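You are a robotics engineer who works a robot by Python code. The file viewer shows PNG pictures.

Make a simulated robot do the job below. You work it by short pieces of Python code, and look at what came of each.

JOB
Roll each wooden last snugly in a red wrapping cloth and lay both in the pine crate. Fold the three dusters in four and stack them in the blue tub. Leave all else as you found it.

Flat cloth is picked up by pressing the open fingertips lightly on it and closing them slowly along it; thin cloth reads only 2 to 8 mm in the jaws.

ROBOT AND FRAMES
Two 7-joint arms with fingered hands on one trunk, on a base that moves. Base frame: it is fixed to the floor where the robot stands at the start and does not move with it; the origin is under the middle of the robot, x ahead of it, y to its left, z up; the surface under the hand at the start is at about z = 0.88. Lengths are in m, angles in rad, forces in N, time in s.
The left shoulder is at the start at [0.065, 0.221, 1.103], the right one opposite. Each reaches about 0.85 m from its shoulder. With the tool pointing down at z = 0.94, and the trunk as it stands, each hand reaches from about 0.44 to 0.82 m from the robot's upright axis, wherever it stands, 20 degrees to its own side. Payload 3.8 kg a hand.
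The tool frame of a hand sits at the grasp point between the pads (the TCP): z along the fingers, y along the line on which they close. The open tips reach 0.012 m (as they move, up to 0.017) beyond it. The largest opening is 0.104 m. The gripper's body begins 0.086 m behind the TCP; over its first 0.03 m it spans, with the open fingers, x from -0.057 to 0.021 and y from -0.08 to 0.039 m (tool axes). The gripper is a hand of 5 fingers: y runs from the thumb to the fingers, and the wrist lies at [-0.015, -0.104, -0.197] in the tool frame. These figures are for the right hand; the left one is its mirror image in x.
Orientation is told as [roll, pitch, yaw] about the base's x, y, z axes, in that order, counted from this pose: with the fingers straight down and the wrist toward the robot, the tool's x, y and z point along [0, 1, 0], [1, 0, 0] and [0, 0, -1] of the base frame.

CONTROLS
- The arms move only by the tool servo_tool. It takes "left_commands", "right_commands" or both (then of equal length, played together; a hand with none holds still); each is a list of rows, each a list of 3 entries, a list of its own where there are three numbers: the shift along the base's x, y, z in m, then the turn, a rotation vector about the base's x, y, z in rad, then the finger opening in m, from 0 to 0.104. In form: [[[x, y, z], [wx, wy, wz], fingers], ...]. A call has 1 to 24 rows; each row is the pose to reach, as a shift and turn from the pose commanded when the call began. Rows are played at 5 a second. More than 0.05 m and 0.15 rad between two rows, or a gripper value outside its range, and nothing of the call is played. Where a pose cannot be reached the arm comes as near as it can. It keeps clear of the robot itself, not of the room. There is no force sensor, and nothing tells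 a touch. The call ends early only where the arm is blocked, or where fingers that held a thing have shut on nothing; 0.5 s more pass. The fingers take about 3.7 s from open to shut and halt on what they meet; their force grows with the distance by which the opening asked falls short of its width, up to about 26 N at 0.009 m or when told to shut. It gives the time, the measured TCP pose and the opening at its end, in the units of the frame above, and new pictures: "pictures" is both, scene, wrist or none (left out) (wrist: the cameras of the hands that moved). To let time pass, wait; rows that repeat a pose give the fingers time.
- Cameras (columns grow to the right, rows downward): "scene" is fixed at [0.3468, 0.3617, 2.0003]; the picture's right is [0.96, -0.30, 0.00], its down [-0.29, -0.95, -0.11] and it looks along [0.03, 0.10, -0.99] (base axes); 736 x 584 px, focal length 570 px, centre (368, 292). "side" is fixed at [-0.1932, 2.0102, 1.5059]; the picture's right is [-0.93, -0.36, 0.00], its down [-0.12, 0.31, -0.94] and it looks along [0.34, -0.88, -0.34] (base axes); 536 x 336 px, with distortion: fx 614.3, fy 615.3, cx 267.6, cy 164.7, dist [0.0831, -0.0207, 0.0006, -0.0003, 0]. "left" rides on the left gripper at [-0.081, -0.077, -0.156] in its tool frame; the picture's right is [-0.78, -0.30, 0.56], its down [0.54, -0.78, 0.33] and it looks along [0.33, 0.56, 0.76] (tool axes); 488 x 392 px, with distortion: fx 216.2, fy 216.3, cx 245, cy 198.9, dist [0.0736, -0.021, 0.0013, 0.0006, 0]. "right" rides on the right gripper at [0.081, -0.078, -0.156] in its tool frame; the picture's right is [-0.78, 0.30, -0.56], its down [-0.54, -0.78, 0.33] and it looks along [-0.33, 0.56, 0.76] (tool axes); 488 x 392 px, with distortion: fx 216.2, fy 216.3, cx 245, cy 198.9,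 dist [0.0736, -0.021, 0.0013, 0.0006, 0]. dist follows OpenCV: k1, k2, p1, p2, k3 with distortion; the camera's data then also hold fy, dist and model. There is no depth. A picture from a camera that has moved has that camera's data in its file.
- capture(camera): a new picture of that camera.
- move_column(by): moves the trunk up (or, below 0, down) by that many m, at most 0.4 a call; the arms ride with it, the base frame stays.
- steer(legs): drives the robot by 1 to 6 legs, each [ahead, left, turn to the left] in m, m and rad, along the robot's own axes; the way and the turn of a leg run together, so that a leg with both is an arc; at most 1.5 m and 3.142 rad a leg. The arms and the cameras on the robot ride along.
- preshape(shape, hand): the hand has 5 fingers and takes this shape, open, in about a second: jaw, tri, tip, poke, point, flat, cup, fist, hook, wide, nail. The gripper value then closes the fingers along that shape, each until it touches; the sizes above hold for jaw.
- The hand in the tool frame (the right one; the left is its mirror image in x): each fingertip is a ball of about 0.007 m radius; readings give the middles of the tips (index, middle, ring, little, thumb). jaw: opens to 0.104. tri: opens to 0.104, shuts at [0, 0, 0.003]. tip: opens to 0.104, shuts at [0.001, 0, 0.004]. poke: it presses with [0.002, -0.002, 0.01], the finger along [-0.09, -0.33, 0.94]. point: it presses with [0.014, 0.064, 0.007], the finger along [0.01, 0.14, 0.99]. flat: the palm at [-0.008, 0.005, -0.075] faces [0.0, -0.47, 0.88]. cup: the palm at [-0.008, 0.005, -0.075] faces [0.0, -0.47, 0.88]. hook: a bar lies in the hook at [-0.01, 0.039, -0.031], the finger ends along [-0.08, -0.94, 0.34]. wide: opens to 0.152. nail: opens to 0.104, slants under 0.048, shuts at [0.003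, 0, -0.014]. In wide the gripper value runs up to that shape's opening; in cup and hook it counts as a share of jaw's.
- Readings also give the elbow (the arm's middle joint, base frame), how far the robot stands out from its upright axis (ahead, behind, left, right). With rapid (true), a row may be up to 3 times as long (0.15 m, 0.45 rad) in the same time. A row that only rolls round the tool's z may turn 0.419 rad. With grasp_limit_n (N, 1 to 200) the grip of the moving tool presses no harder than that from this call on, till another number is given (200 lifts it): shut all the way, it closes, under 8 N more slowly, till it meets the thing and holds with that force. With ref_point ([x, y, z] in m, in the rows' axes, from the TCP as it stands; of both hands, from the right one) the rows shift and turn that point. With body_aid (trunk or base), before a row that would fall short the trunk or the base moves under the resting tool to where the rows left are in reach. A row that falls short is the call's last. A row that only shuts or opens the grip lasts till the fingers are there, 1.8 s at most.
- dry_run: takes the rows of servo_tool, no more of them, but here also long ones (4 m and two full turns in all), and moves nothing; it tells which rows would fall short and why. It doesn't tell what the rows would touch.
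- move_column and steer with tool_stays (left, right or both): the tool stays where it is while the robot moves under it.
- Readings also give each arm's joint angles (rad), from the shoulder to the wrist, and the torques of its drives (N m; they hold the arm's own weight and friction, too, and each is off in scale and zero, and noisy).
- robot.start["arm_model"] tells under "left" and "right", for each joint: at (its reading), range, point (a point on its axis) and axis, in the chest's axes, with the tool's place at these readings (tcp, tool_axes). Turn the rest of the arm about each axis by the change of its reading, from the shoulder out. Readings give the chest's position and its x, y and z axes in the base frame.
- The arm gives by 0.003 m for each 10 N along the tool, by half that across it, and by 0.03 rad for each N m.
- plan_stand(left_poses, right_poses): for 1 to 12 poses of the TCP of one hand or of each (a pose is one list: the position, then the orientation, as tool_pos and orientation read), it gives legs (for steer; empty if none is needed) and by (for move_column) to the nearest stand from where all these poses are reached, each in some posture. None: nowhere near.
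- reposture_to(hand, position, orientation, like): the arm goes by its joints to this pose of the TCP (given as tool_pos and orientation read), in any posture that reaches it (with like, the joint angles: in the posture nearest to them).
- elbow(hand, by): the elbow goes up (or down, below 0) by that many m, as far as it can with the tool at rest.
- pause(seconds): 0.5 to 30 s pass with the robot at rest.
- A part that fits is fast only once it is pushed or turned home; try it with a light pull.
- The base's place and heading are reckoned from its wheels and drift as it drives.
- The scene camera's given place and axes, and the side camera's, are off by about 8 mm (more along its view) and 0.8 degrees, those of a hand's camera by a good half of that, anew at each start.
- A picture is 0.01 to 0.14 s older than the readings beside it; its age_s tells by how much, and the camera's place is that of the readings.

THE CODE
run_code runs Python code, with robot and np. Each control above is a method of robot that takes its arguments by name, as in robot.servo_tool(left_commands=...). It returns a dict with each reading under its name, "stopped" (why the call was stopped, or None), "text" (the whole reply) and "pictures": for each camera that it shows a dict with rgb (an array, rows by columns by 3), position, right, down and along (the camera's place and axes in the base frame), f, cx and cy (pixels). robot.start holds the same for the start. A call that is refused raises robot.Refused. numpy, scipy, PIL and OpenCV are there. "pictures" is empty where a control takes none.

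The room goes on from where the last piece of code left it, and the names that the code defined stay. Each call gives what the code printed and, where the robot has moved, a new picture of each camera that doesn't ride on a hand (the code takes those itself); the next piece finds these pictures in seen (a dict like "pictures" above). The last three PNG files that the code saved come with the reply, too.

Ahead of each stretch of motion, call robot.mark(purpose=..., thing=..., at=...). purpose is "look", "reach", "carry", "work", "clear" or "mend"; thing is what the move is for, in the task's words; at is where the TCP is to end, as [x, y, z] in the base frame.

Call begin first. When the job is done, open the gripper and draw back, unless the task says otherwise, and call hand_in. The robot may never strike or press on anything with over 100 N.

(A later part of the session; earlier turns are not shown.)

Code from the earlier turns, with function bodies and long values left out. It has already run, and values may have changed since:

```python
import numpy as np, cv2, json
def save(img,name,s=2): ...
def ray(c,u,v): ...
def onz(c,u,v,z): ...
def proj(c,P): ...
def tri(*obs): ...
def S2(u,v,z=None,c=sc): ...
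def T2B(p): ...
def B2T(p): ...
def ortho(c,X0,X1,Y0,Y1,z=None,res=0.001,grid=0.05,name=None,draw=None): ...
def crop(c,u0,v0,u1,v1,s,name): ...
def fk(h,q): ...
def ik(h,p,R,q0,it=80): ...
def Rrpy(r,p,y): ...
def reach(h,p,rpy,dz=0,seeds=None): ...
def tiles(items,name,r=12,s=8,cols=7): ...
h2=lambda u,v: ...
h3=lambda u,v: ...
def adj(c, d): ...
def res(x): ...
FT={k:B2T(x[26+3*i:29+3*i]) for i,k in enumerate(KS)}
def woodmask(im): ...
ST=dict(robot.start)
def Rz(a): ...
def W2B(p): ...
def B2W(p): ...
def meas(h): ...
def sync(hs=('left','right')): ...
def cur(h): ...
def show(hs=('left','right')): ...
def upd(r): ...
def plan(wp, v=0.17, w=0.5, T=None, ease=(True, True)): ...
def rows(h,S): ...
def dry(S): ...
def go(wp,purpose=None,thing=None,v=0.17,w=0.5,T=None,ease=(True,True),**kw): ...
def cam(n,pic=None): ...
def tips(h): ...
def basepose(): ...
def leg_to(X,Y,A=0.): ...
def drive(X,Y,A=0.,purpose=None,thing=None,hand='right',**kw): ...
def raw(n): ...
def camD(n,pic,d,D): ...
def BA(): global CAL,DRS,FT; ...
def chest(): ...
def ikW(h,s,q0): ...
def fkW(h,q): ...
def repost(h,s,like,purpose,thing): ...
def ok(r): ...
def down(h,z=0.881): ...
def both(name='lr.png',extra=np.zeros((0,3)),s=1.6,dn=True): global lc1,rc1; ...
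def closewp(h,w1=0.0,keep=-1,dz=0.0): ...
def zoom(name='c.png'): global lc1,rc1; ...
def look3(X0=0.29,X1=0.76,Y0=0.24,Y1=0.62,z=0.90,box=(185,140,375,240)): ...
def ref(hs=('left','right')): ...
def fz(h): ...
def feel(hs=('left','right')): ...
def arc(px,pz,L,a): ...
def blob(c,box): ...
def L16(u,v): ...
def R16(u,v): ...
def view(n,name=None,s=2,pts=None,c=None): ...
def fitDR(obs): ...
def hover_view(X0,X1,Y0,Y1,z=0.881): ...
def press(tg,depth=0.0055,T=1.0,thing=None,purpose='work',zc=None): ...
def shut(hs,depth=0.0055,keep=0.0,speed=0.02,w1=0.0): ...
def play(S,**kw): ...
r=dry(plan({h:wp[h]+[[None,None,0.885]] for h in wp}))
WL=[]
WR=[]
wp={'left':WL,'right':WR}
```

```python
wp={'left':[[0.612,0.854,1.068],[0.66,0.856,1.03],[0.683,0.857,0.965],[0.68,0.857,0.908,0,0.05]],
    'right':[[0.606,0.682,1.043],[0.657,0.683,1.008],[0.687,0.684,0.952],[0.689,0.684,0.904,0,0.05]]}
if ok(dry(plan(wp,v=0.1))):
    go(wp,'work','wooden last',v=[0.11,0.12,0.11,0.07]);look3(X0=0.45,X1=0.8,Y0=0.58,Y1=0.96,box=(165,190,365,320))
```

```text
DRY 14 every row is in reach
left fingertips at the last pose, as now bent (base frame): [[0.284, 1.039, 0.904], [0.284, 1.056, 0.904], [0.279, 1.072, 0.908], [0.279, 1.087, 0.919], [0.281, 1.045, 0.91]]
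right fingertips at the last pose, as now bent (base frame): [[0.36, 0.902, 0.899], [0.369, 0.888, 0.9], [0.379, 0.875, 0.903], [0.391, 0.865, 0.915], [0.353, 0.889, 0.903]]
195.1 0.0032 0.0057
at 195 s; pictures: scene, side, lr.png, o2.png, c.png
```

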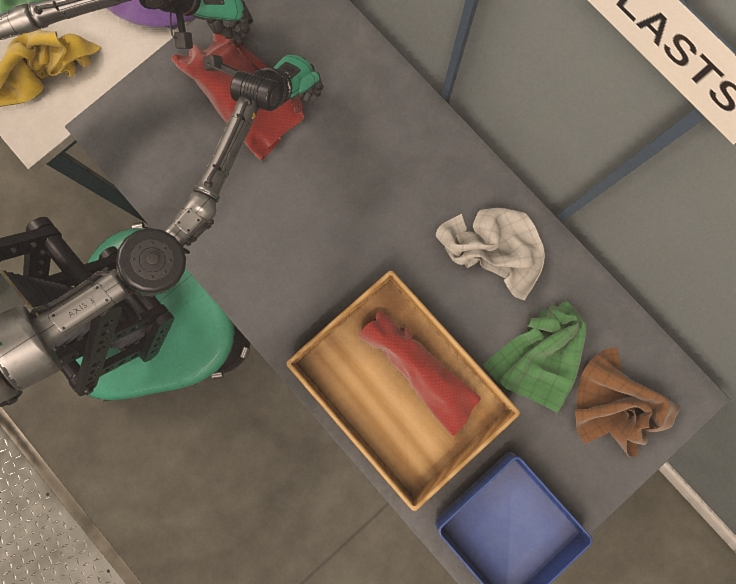

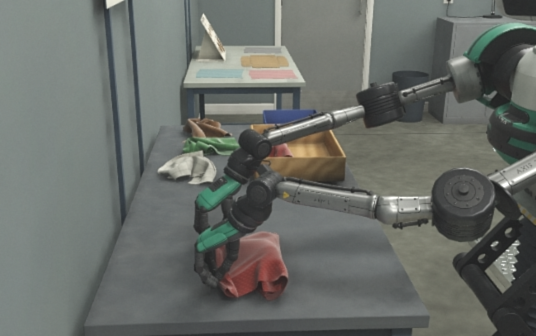

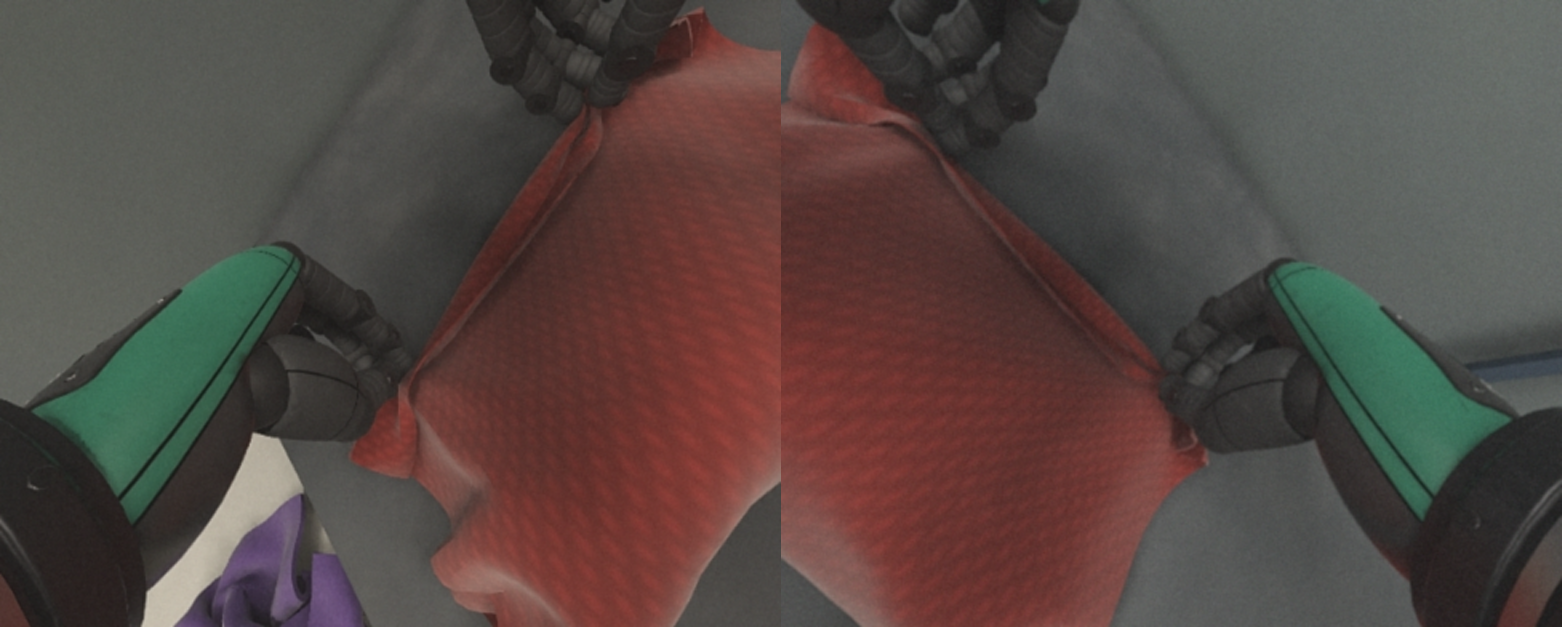

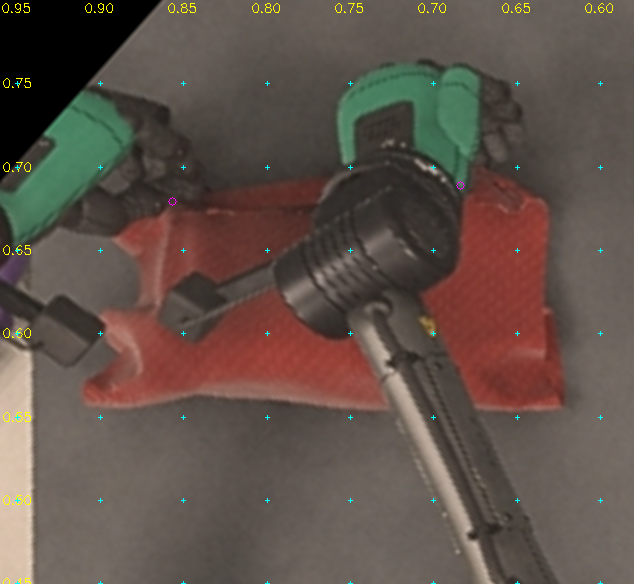

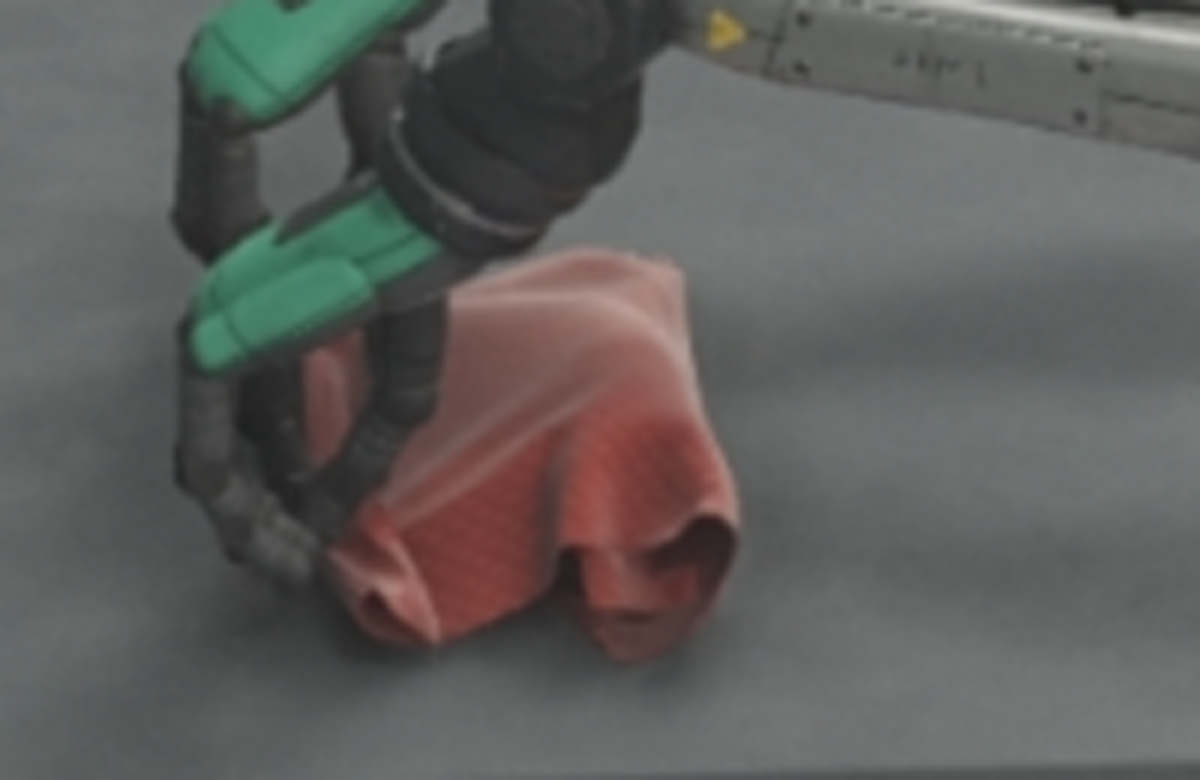

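```python
wp={'left':[[0.684,0.858,0.903,None,None,None,0.018],[0.70,0.86,0.903,0,0,None,0.034],[0.70,0.875,0.95,0,0,-0.35,0.045],[0.62,0.95,1.02,0,0,-0.3,0.056],[0.52,1.0,1.06,0,0,-0.25,0.06]],
    'right':[[0.692,0.683,0.899,None,None,None,0.018],[0.706,0.683,0.899,0,0,None,0.034],[0.70,0.682,0.95,0,0,0.3,0.05],[0.645,0.69,1.0,0,0,0.15,0.075],[0.595,0.72,1.005,0,0,0.03,0.094]]}
S=plan(wp,T=[0.8,0.6,0.6,1.0,0.8])
if ok(dry(S)):
    robot.mark(purpose='clear',thing='red wrapping cloth',at=W2B(wp['right'][-1][:3]).tolist());play(S)
    look3(X0=0.45,X1=0.8,Y0=0.58,Y1=0.96,box=(165,190,365,320))
```

```text
DRY 19 every row is in reach
left fingertips at the last pose, as now bent (base frame): [[0.08, 1.104, 1.057], [0.078, 1.121, 1.057], [0.071, 1.137, 1.06], [0.07, 1.152, 1.072], [0.076, 1.11, 1.062]]
right fingertips at the last pose, as now bent (base frame): [[0.264, 0.894, 1.001], [0.267, 0.878, 1.002], [0.272, 0.863, 1.005], [0.28, 0.849, 1.017], [0.252, 0.884, 1.004]]
199.4 0.0586 0.095
at 199 s; pictures: scene, side, lr.png, o2.png, c.png
```

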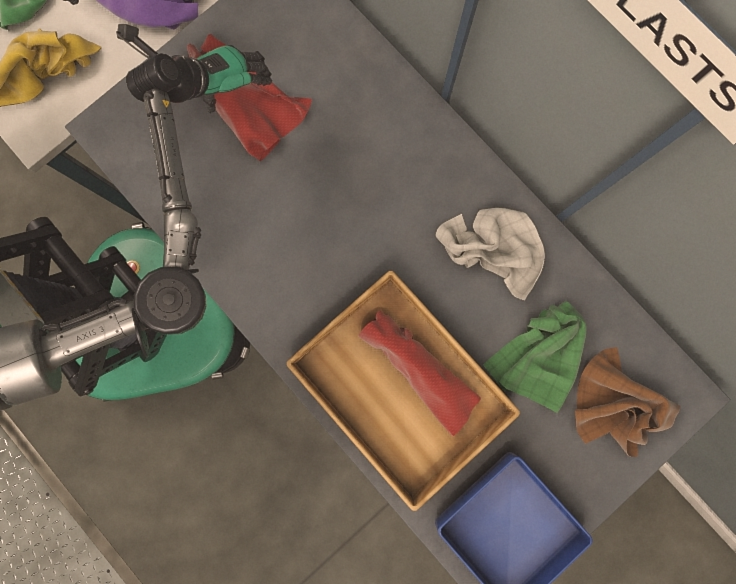

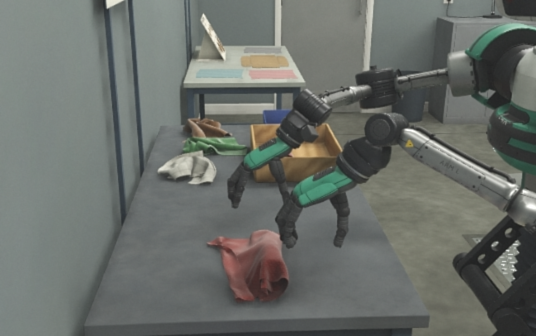

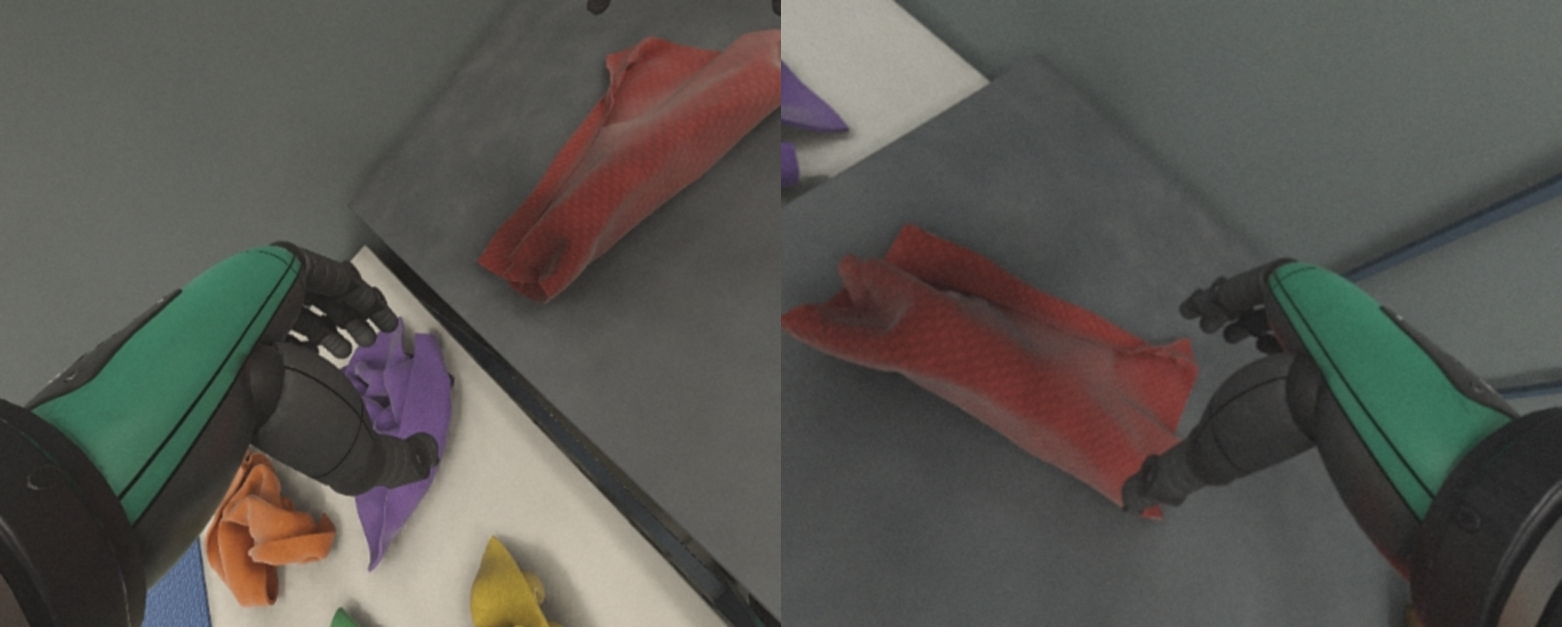

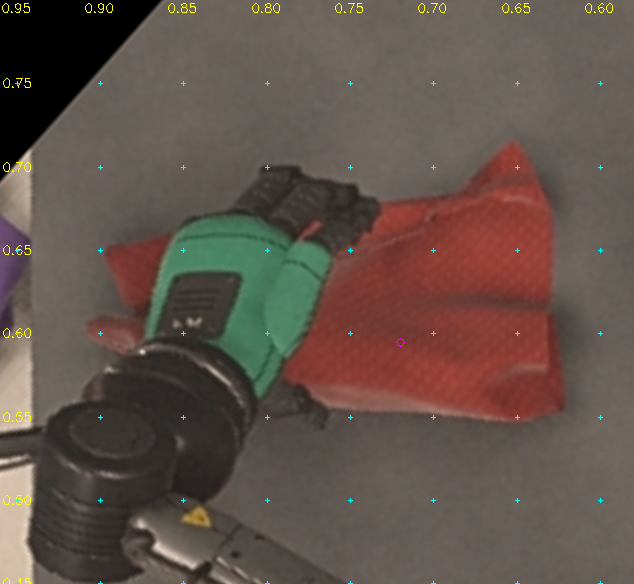

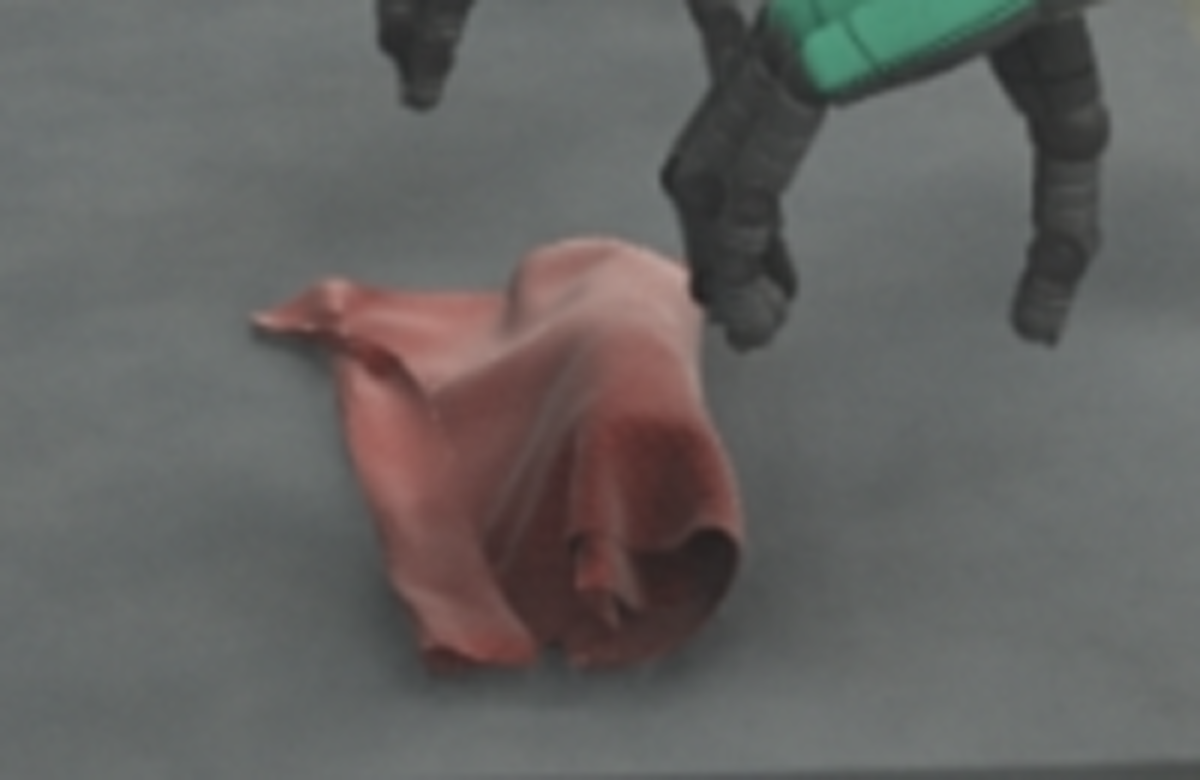

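```python
wp={'right':[[0.587,0.768,0.965,0,0,-0.02,0.088],[0.585,0.775,0.901,0,0,-0.03,0.088]]}
if ok(dry(plan(wp))):
    ref();go(wp,'reach','wrapped last',v=[0.12,0.07]);feel(['right'])
    go({'right':[[None]*6+[0.03]]},T=[0.2],grasp_limit_n=20);feel(['right']);crop(cam('side'),175,200,335,320,7,'c0.png')
    if ST['right_width']>0.04:
        go({'right':[[0.585,0.774,0.93],[0.57,0.74,1.0,0,0.05,0],[0.53,0.62,1.065,0,0.15,0.02]]},'carry','wrapped last',v=[0.05,0.11,0.15])
        feel(['right']);ortho(cam('scene'),0.40,0.72,0.42,0.82,z=1.06,res=.0006,name='o2.png',draw=[meas('right')]);crop(cam('side'),225,110,345,240,7,'c.png')
```

```text
DRY 4 every row is in reach
right fingertips at the last pose, as now bent (base frame): [[0.271, 0.957, 0.897], [0.277, 0.941, 0.897], [0.285, 0.926, 0.901], [0.287, 0.91, 0.917], [0.172, 0.91, 0.898]]
right z 0.9006 err mm [ 0.3  0.2 -0.4  0.  -5.   1.1] w 0.0856 Fz 0.2 tipz [0.8966 0.8968 0.8976] y [ 0.0508  0.0507 -0.052 ]
right z 0.9014 err mm [ 0.   0.1  0.4  2.  -7.   0.1] w 0.0467 Fz 1.3 tipz [0.8979 0.8972 0.8986] y [ 0.0273  0.0287 -0.0388]
right z 1.0652 err mm [ 0.3  0.   0.2 -4.  -2.  -0.9] w 0.0459 Fz -0.7 tipz [1.0575 1.0567 1.0684] y [ 0.0273  0.0287 -0.0388]
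at 207 s; pictures: scene, side, c0.png, o2.png, c.png
```

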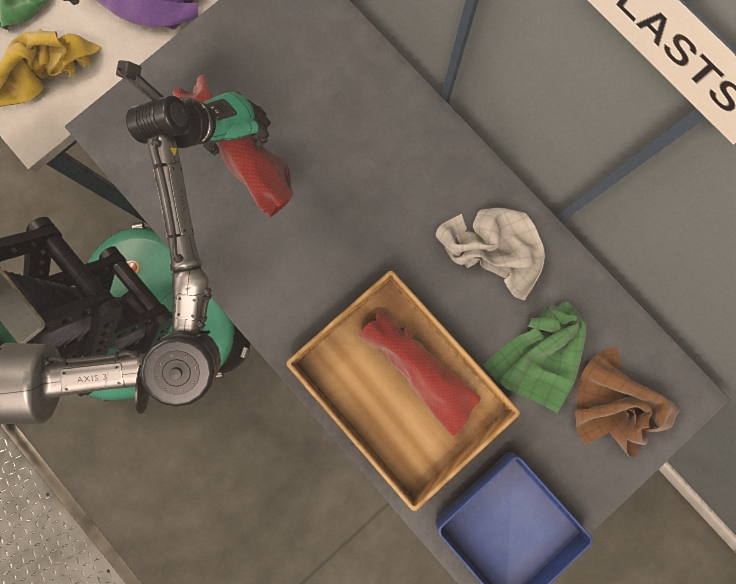

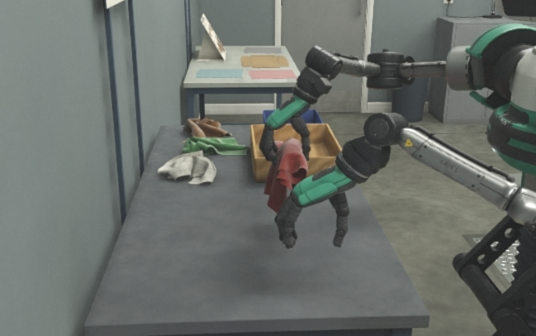

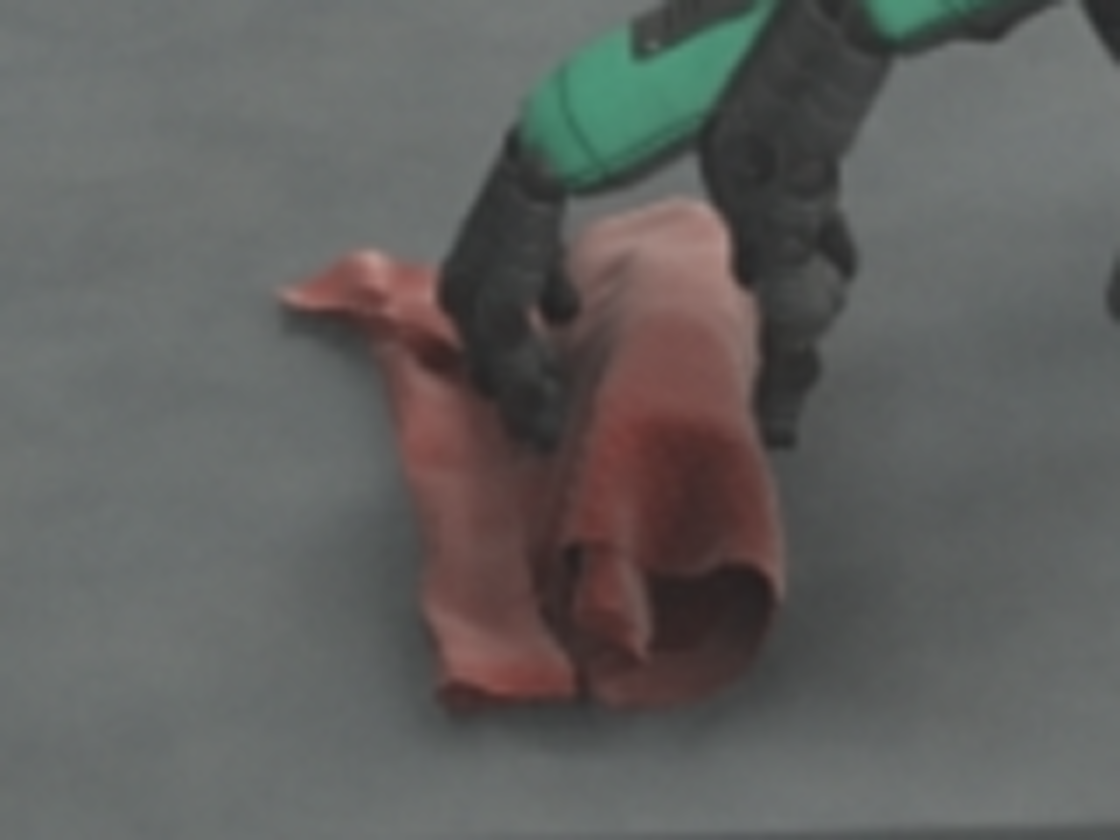

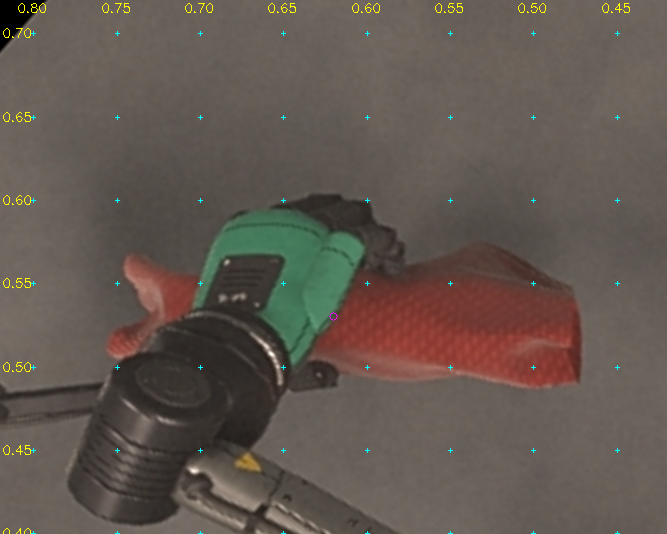

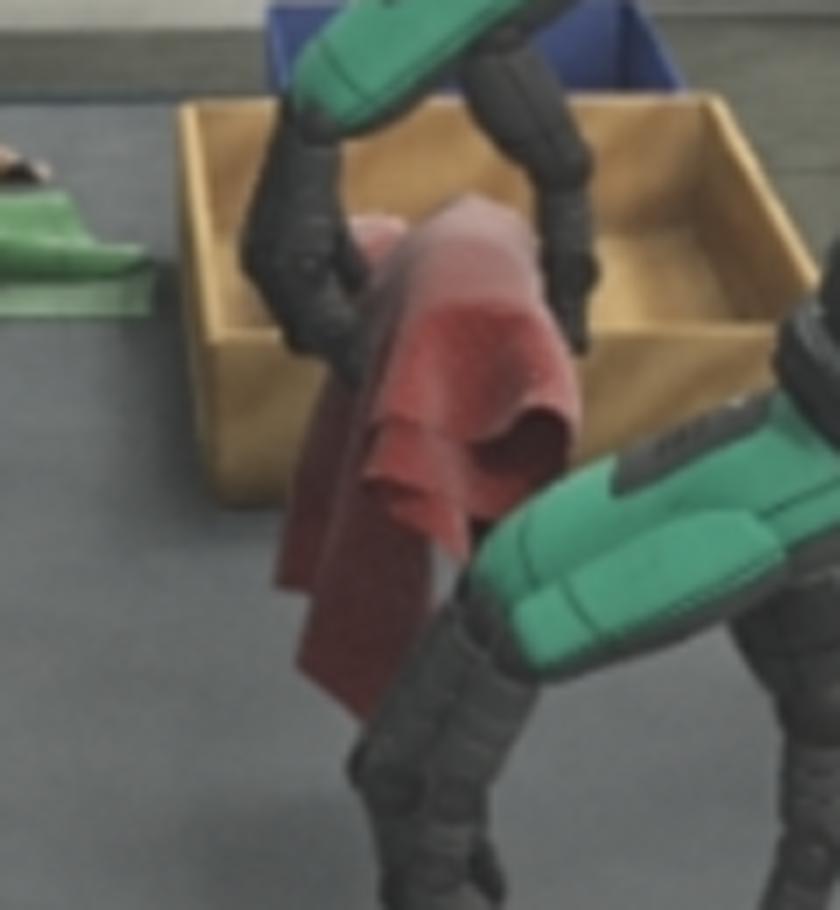

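```python
sd1=cam('side');o,rr=ray(sd1,225+360/7-.5,110+720/7-.5);o=B2T(o);rr=B2T(rr)
for Y in(0.68,0.72,0.75):print(o+rr*(Y-o[1])/rr[1])
b=basepose();print(b)
def ikAt(h,s,base,q0=None):
    b=basepose();s=np.array(s,float);s[:2]+=b[:2]-np.array(base[:2])
    q,e=ikW(h,s,ST[h+'_joint angles'] if q0 is None else q0);return np.round(q,2),round(float(e),4)
for base in([0.0,0.42],[0.03,0.42],[0.05,0.42],[0.05,0.36]):
    print(base)
    for s in([0.33,0.112,1.04,0,0.6,0.05],[0.42,0.112,0.915,0,0.1,0.05],[0.785,0.275,0.888,0,-0.02,0.0],[0.77,0.26,0.888,0,-0.02,0.3]):print('  ',s,ikAt('right',s,base))
sc1=cam('scene');ortho(sc1,0.58,0.93,-0.32,0.32,z=0.89,res=.0004,name='o2.png');
```

```text
[0.5636 0.68   0.9618]
[0.5665 0.72   0.9796]
[0.5687 0.75   0.993 ]
[ 0.0063  0.7443 -0.0079]
[0.0, 0.42]
   [0.33, 0.112, 1.04, 0, 0.6, 0.05] (array([ 1.23,  1.45, -1.13,  2.15,  1.53, -1.61,  0.64]), 0.0)
   [0.42, 0.112, 0.915, 0, 0.1, 0.05] (array([ 0.99,  1.45, -1.32,  2.12,  0.89, -0.89,  0.85]), 0.0001)
   [0.785, 0.275, 0.888, 0, -0.02, 0.0] (array([ 1.33, -0.12, -1.67,  0.07,  1.55, -0.58,  0.15]), 0.0518)
   [0.77, 0.26, 0.888, 0, -0.02, 0.3] (array([ 1.34, -0.03, -1.35,  0.07,  1.59, -0.62, -0.41]), 0.0436)
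[0.03, 0.42]
   [0.33, 0.112, 1.04, 0, 0.6, 0.05] (array([ 1.21,  1.55, -1.12,  2.26,  1.56, -1.57,  0.66]), 0.0)
   [0.42, 0.112, 0.915, 0, 0.1, 0.05] (array([ 0.97,  1.54, -1.34,  2.22,  0.84, -0.86,  0.91]), 0.0001)
   [0.785, 0.275, 0.888, 0, -0.02, 0.0] (array([ 1.32,  0.  , -1.25,  0.19,  1.  , -0.65,  0.3 ]), 0.0228)
   [0.77, 0.26, 0.888, 0, -0.02, 0.3] (array([ 1.31,  0.07, -1.18,  0.19,  1.33, -0.66, -0.29]), 0.0153)
[0.05, 0.42]
   [0.33, 0.112, 1.04, 0, 0.6, 0.05] (array([ 1.2 ,  1.62, -1.12,  2.33,  1.58, -1.54,  0.66]), 0.0001)
   [0.42, 0.112, 0.915, 0, 0.1, 0.05] (array([ 0.95,  1.6 , -1.36,  2.29,  0.81, -0.84,  0.94]), 0.0001)
   [0.785, 0.275, 0.888, 0, -0.02, 0.0] (array([ 1.31, -0.  , -1.24,  0.19,  1.01, -0.67,  0.29]), 0.0058)
   [0.77, 0.26, 0.888, 0, -0.02, 0.3] (array([ 1.28,  0.16, -1.22,  0.36,  1.28, -0.7 , -0.17]), 0.0005)
[0.05, 0.36]
   [0.33, 0.112, 1.04, 0, 0.6, 0.05] (array([ 1.22,  1.44, -1.12,  2.38,  1.54, -1.62,  0.88]), 0.0)
   [0.42, 0.112, 0.915, 0, 0.1, 0.05] (array([ 0.97,  1.44, -1.37,  2.34,  0.7 , -1.02,  1.1 ]), 0.0001)
   [0.785, 0.275, 0.888, 0, -0.02, 0.0] (array([ 1.31, -0.09, -1.28,  0.19,  0.92, -0.68,  0.44]), 0.0134)
   [0.77, 0.26, 0.888, 0, -0.02, 0.3] (array([ 1.31, -0.03, -1.21,  0.19,  1.24, -0.67, -0.14]), 0.0022)
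at 207 s; pictures: o2.png
```

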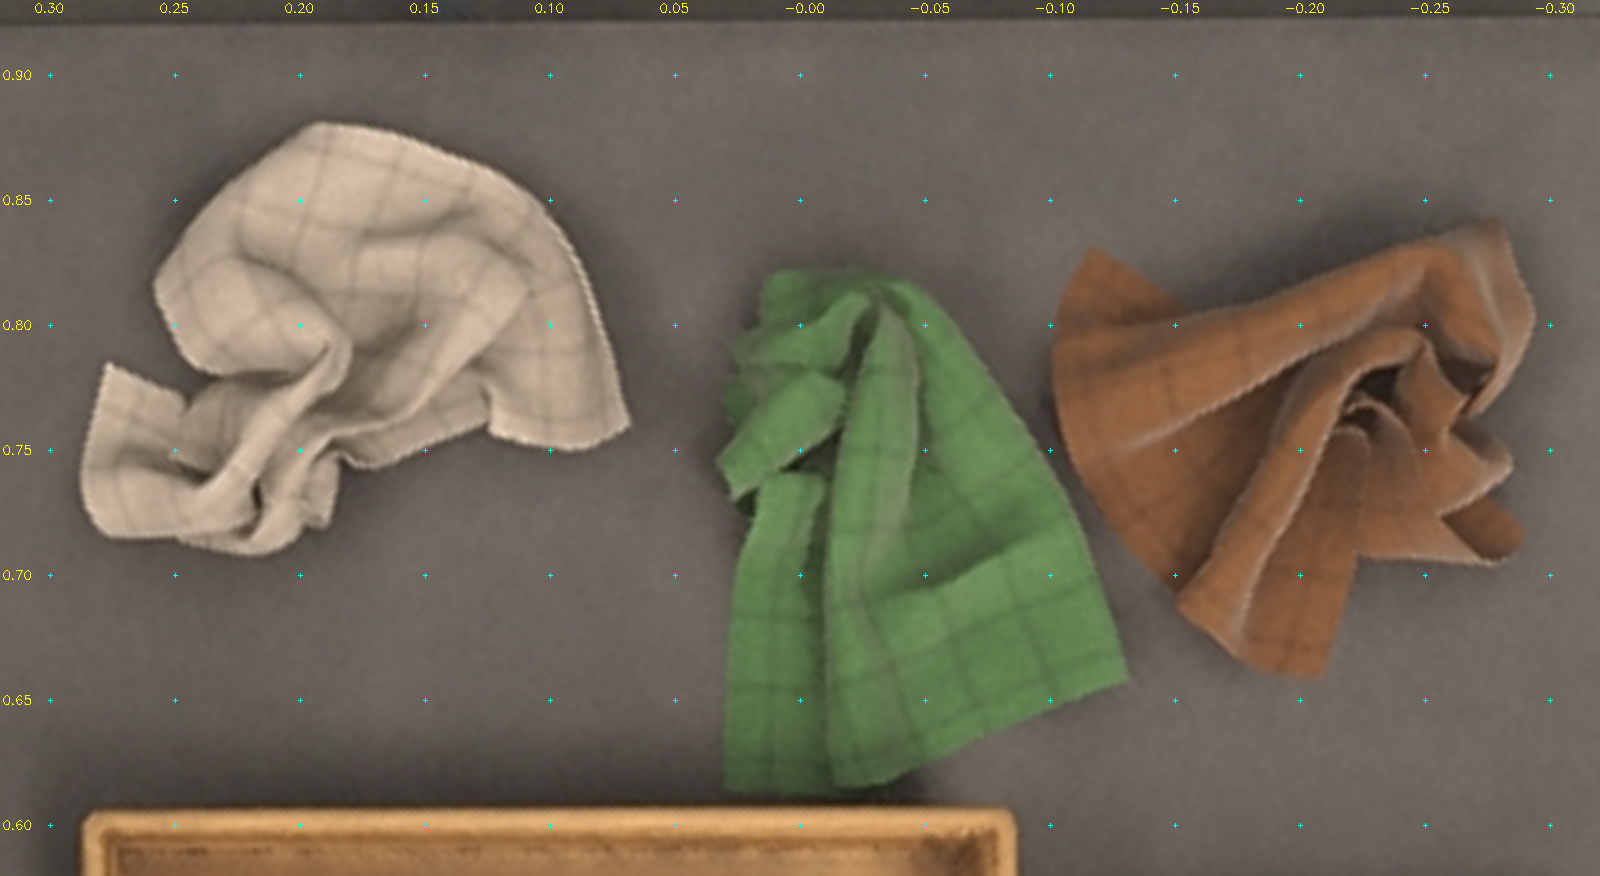

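```python
r=drive(0.06,0.23,0,'carry','wrapped last');show()
both(extra=np.array([FT[k] for k in('Cfl','Cnl','Cfr','Cnr','G','W')]),dn=False,s=2)
sc1=cam('scene');view('scene','s.png',2,pts=np.r_[tips('right'),tips('left')],c=sc1);
```

```text
leg [0.05573588113229822, -0.5140439779634105, 0.007930744393814158] None [0.0616 0.2406 0.0001]
t 216.4 stopped None base [-0.0342, 0.228, 0.424] chest [-0.0468, 0.2177, 1.2521]
left [ 0.5747  0.494   1.0601 -0.002   0.     -0.2439] cmd [ 0.5747  0.494   1.0601 -0.002   0.     -0.2439  0.06  ] w 0.0586 
   q [0.833, 1.052, -0.614, 1.944, 1.052, -1.318, 0.408] tau [13.08, 4.45, 7.43, 2.27, -0.34, 0.61, 0.07] elb [0.213  0.7043 1.155 ]
right [0.5872 0.1148 1.0646 0.002  0.15   0.0241] cmd [0.5872 0.1148 1.0646 0.002  0.15   0.0241 0.03  ] w 0.0443 
   q [1.398, 0.737, -1.232, 1.789, 1.038, -1.506, 0.958] tau [18.45, 1.05, 8.06, 1.53, -0.64, 0.8, -0.14] elb [ 0.3184 -0.1583  1.2089]
at 217 s; pictures: scene, side, lr.png, s.png
```

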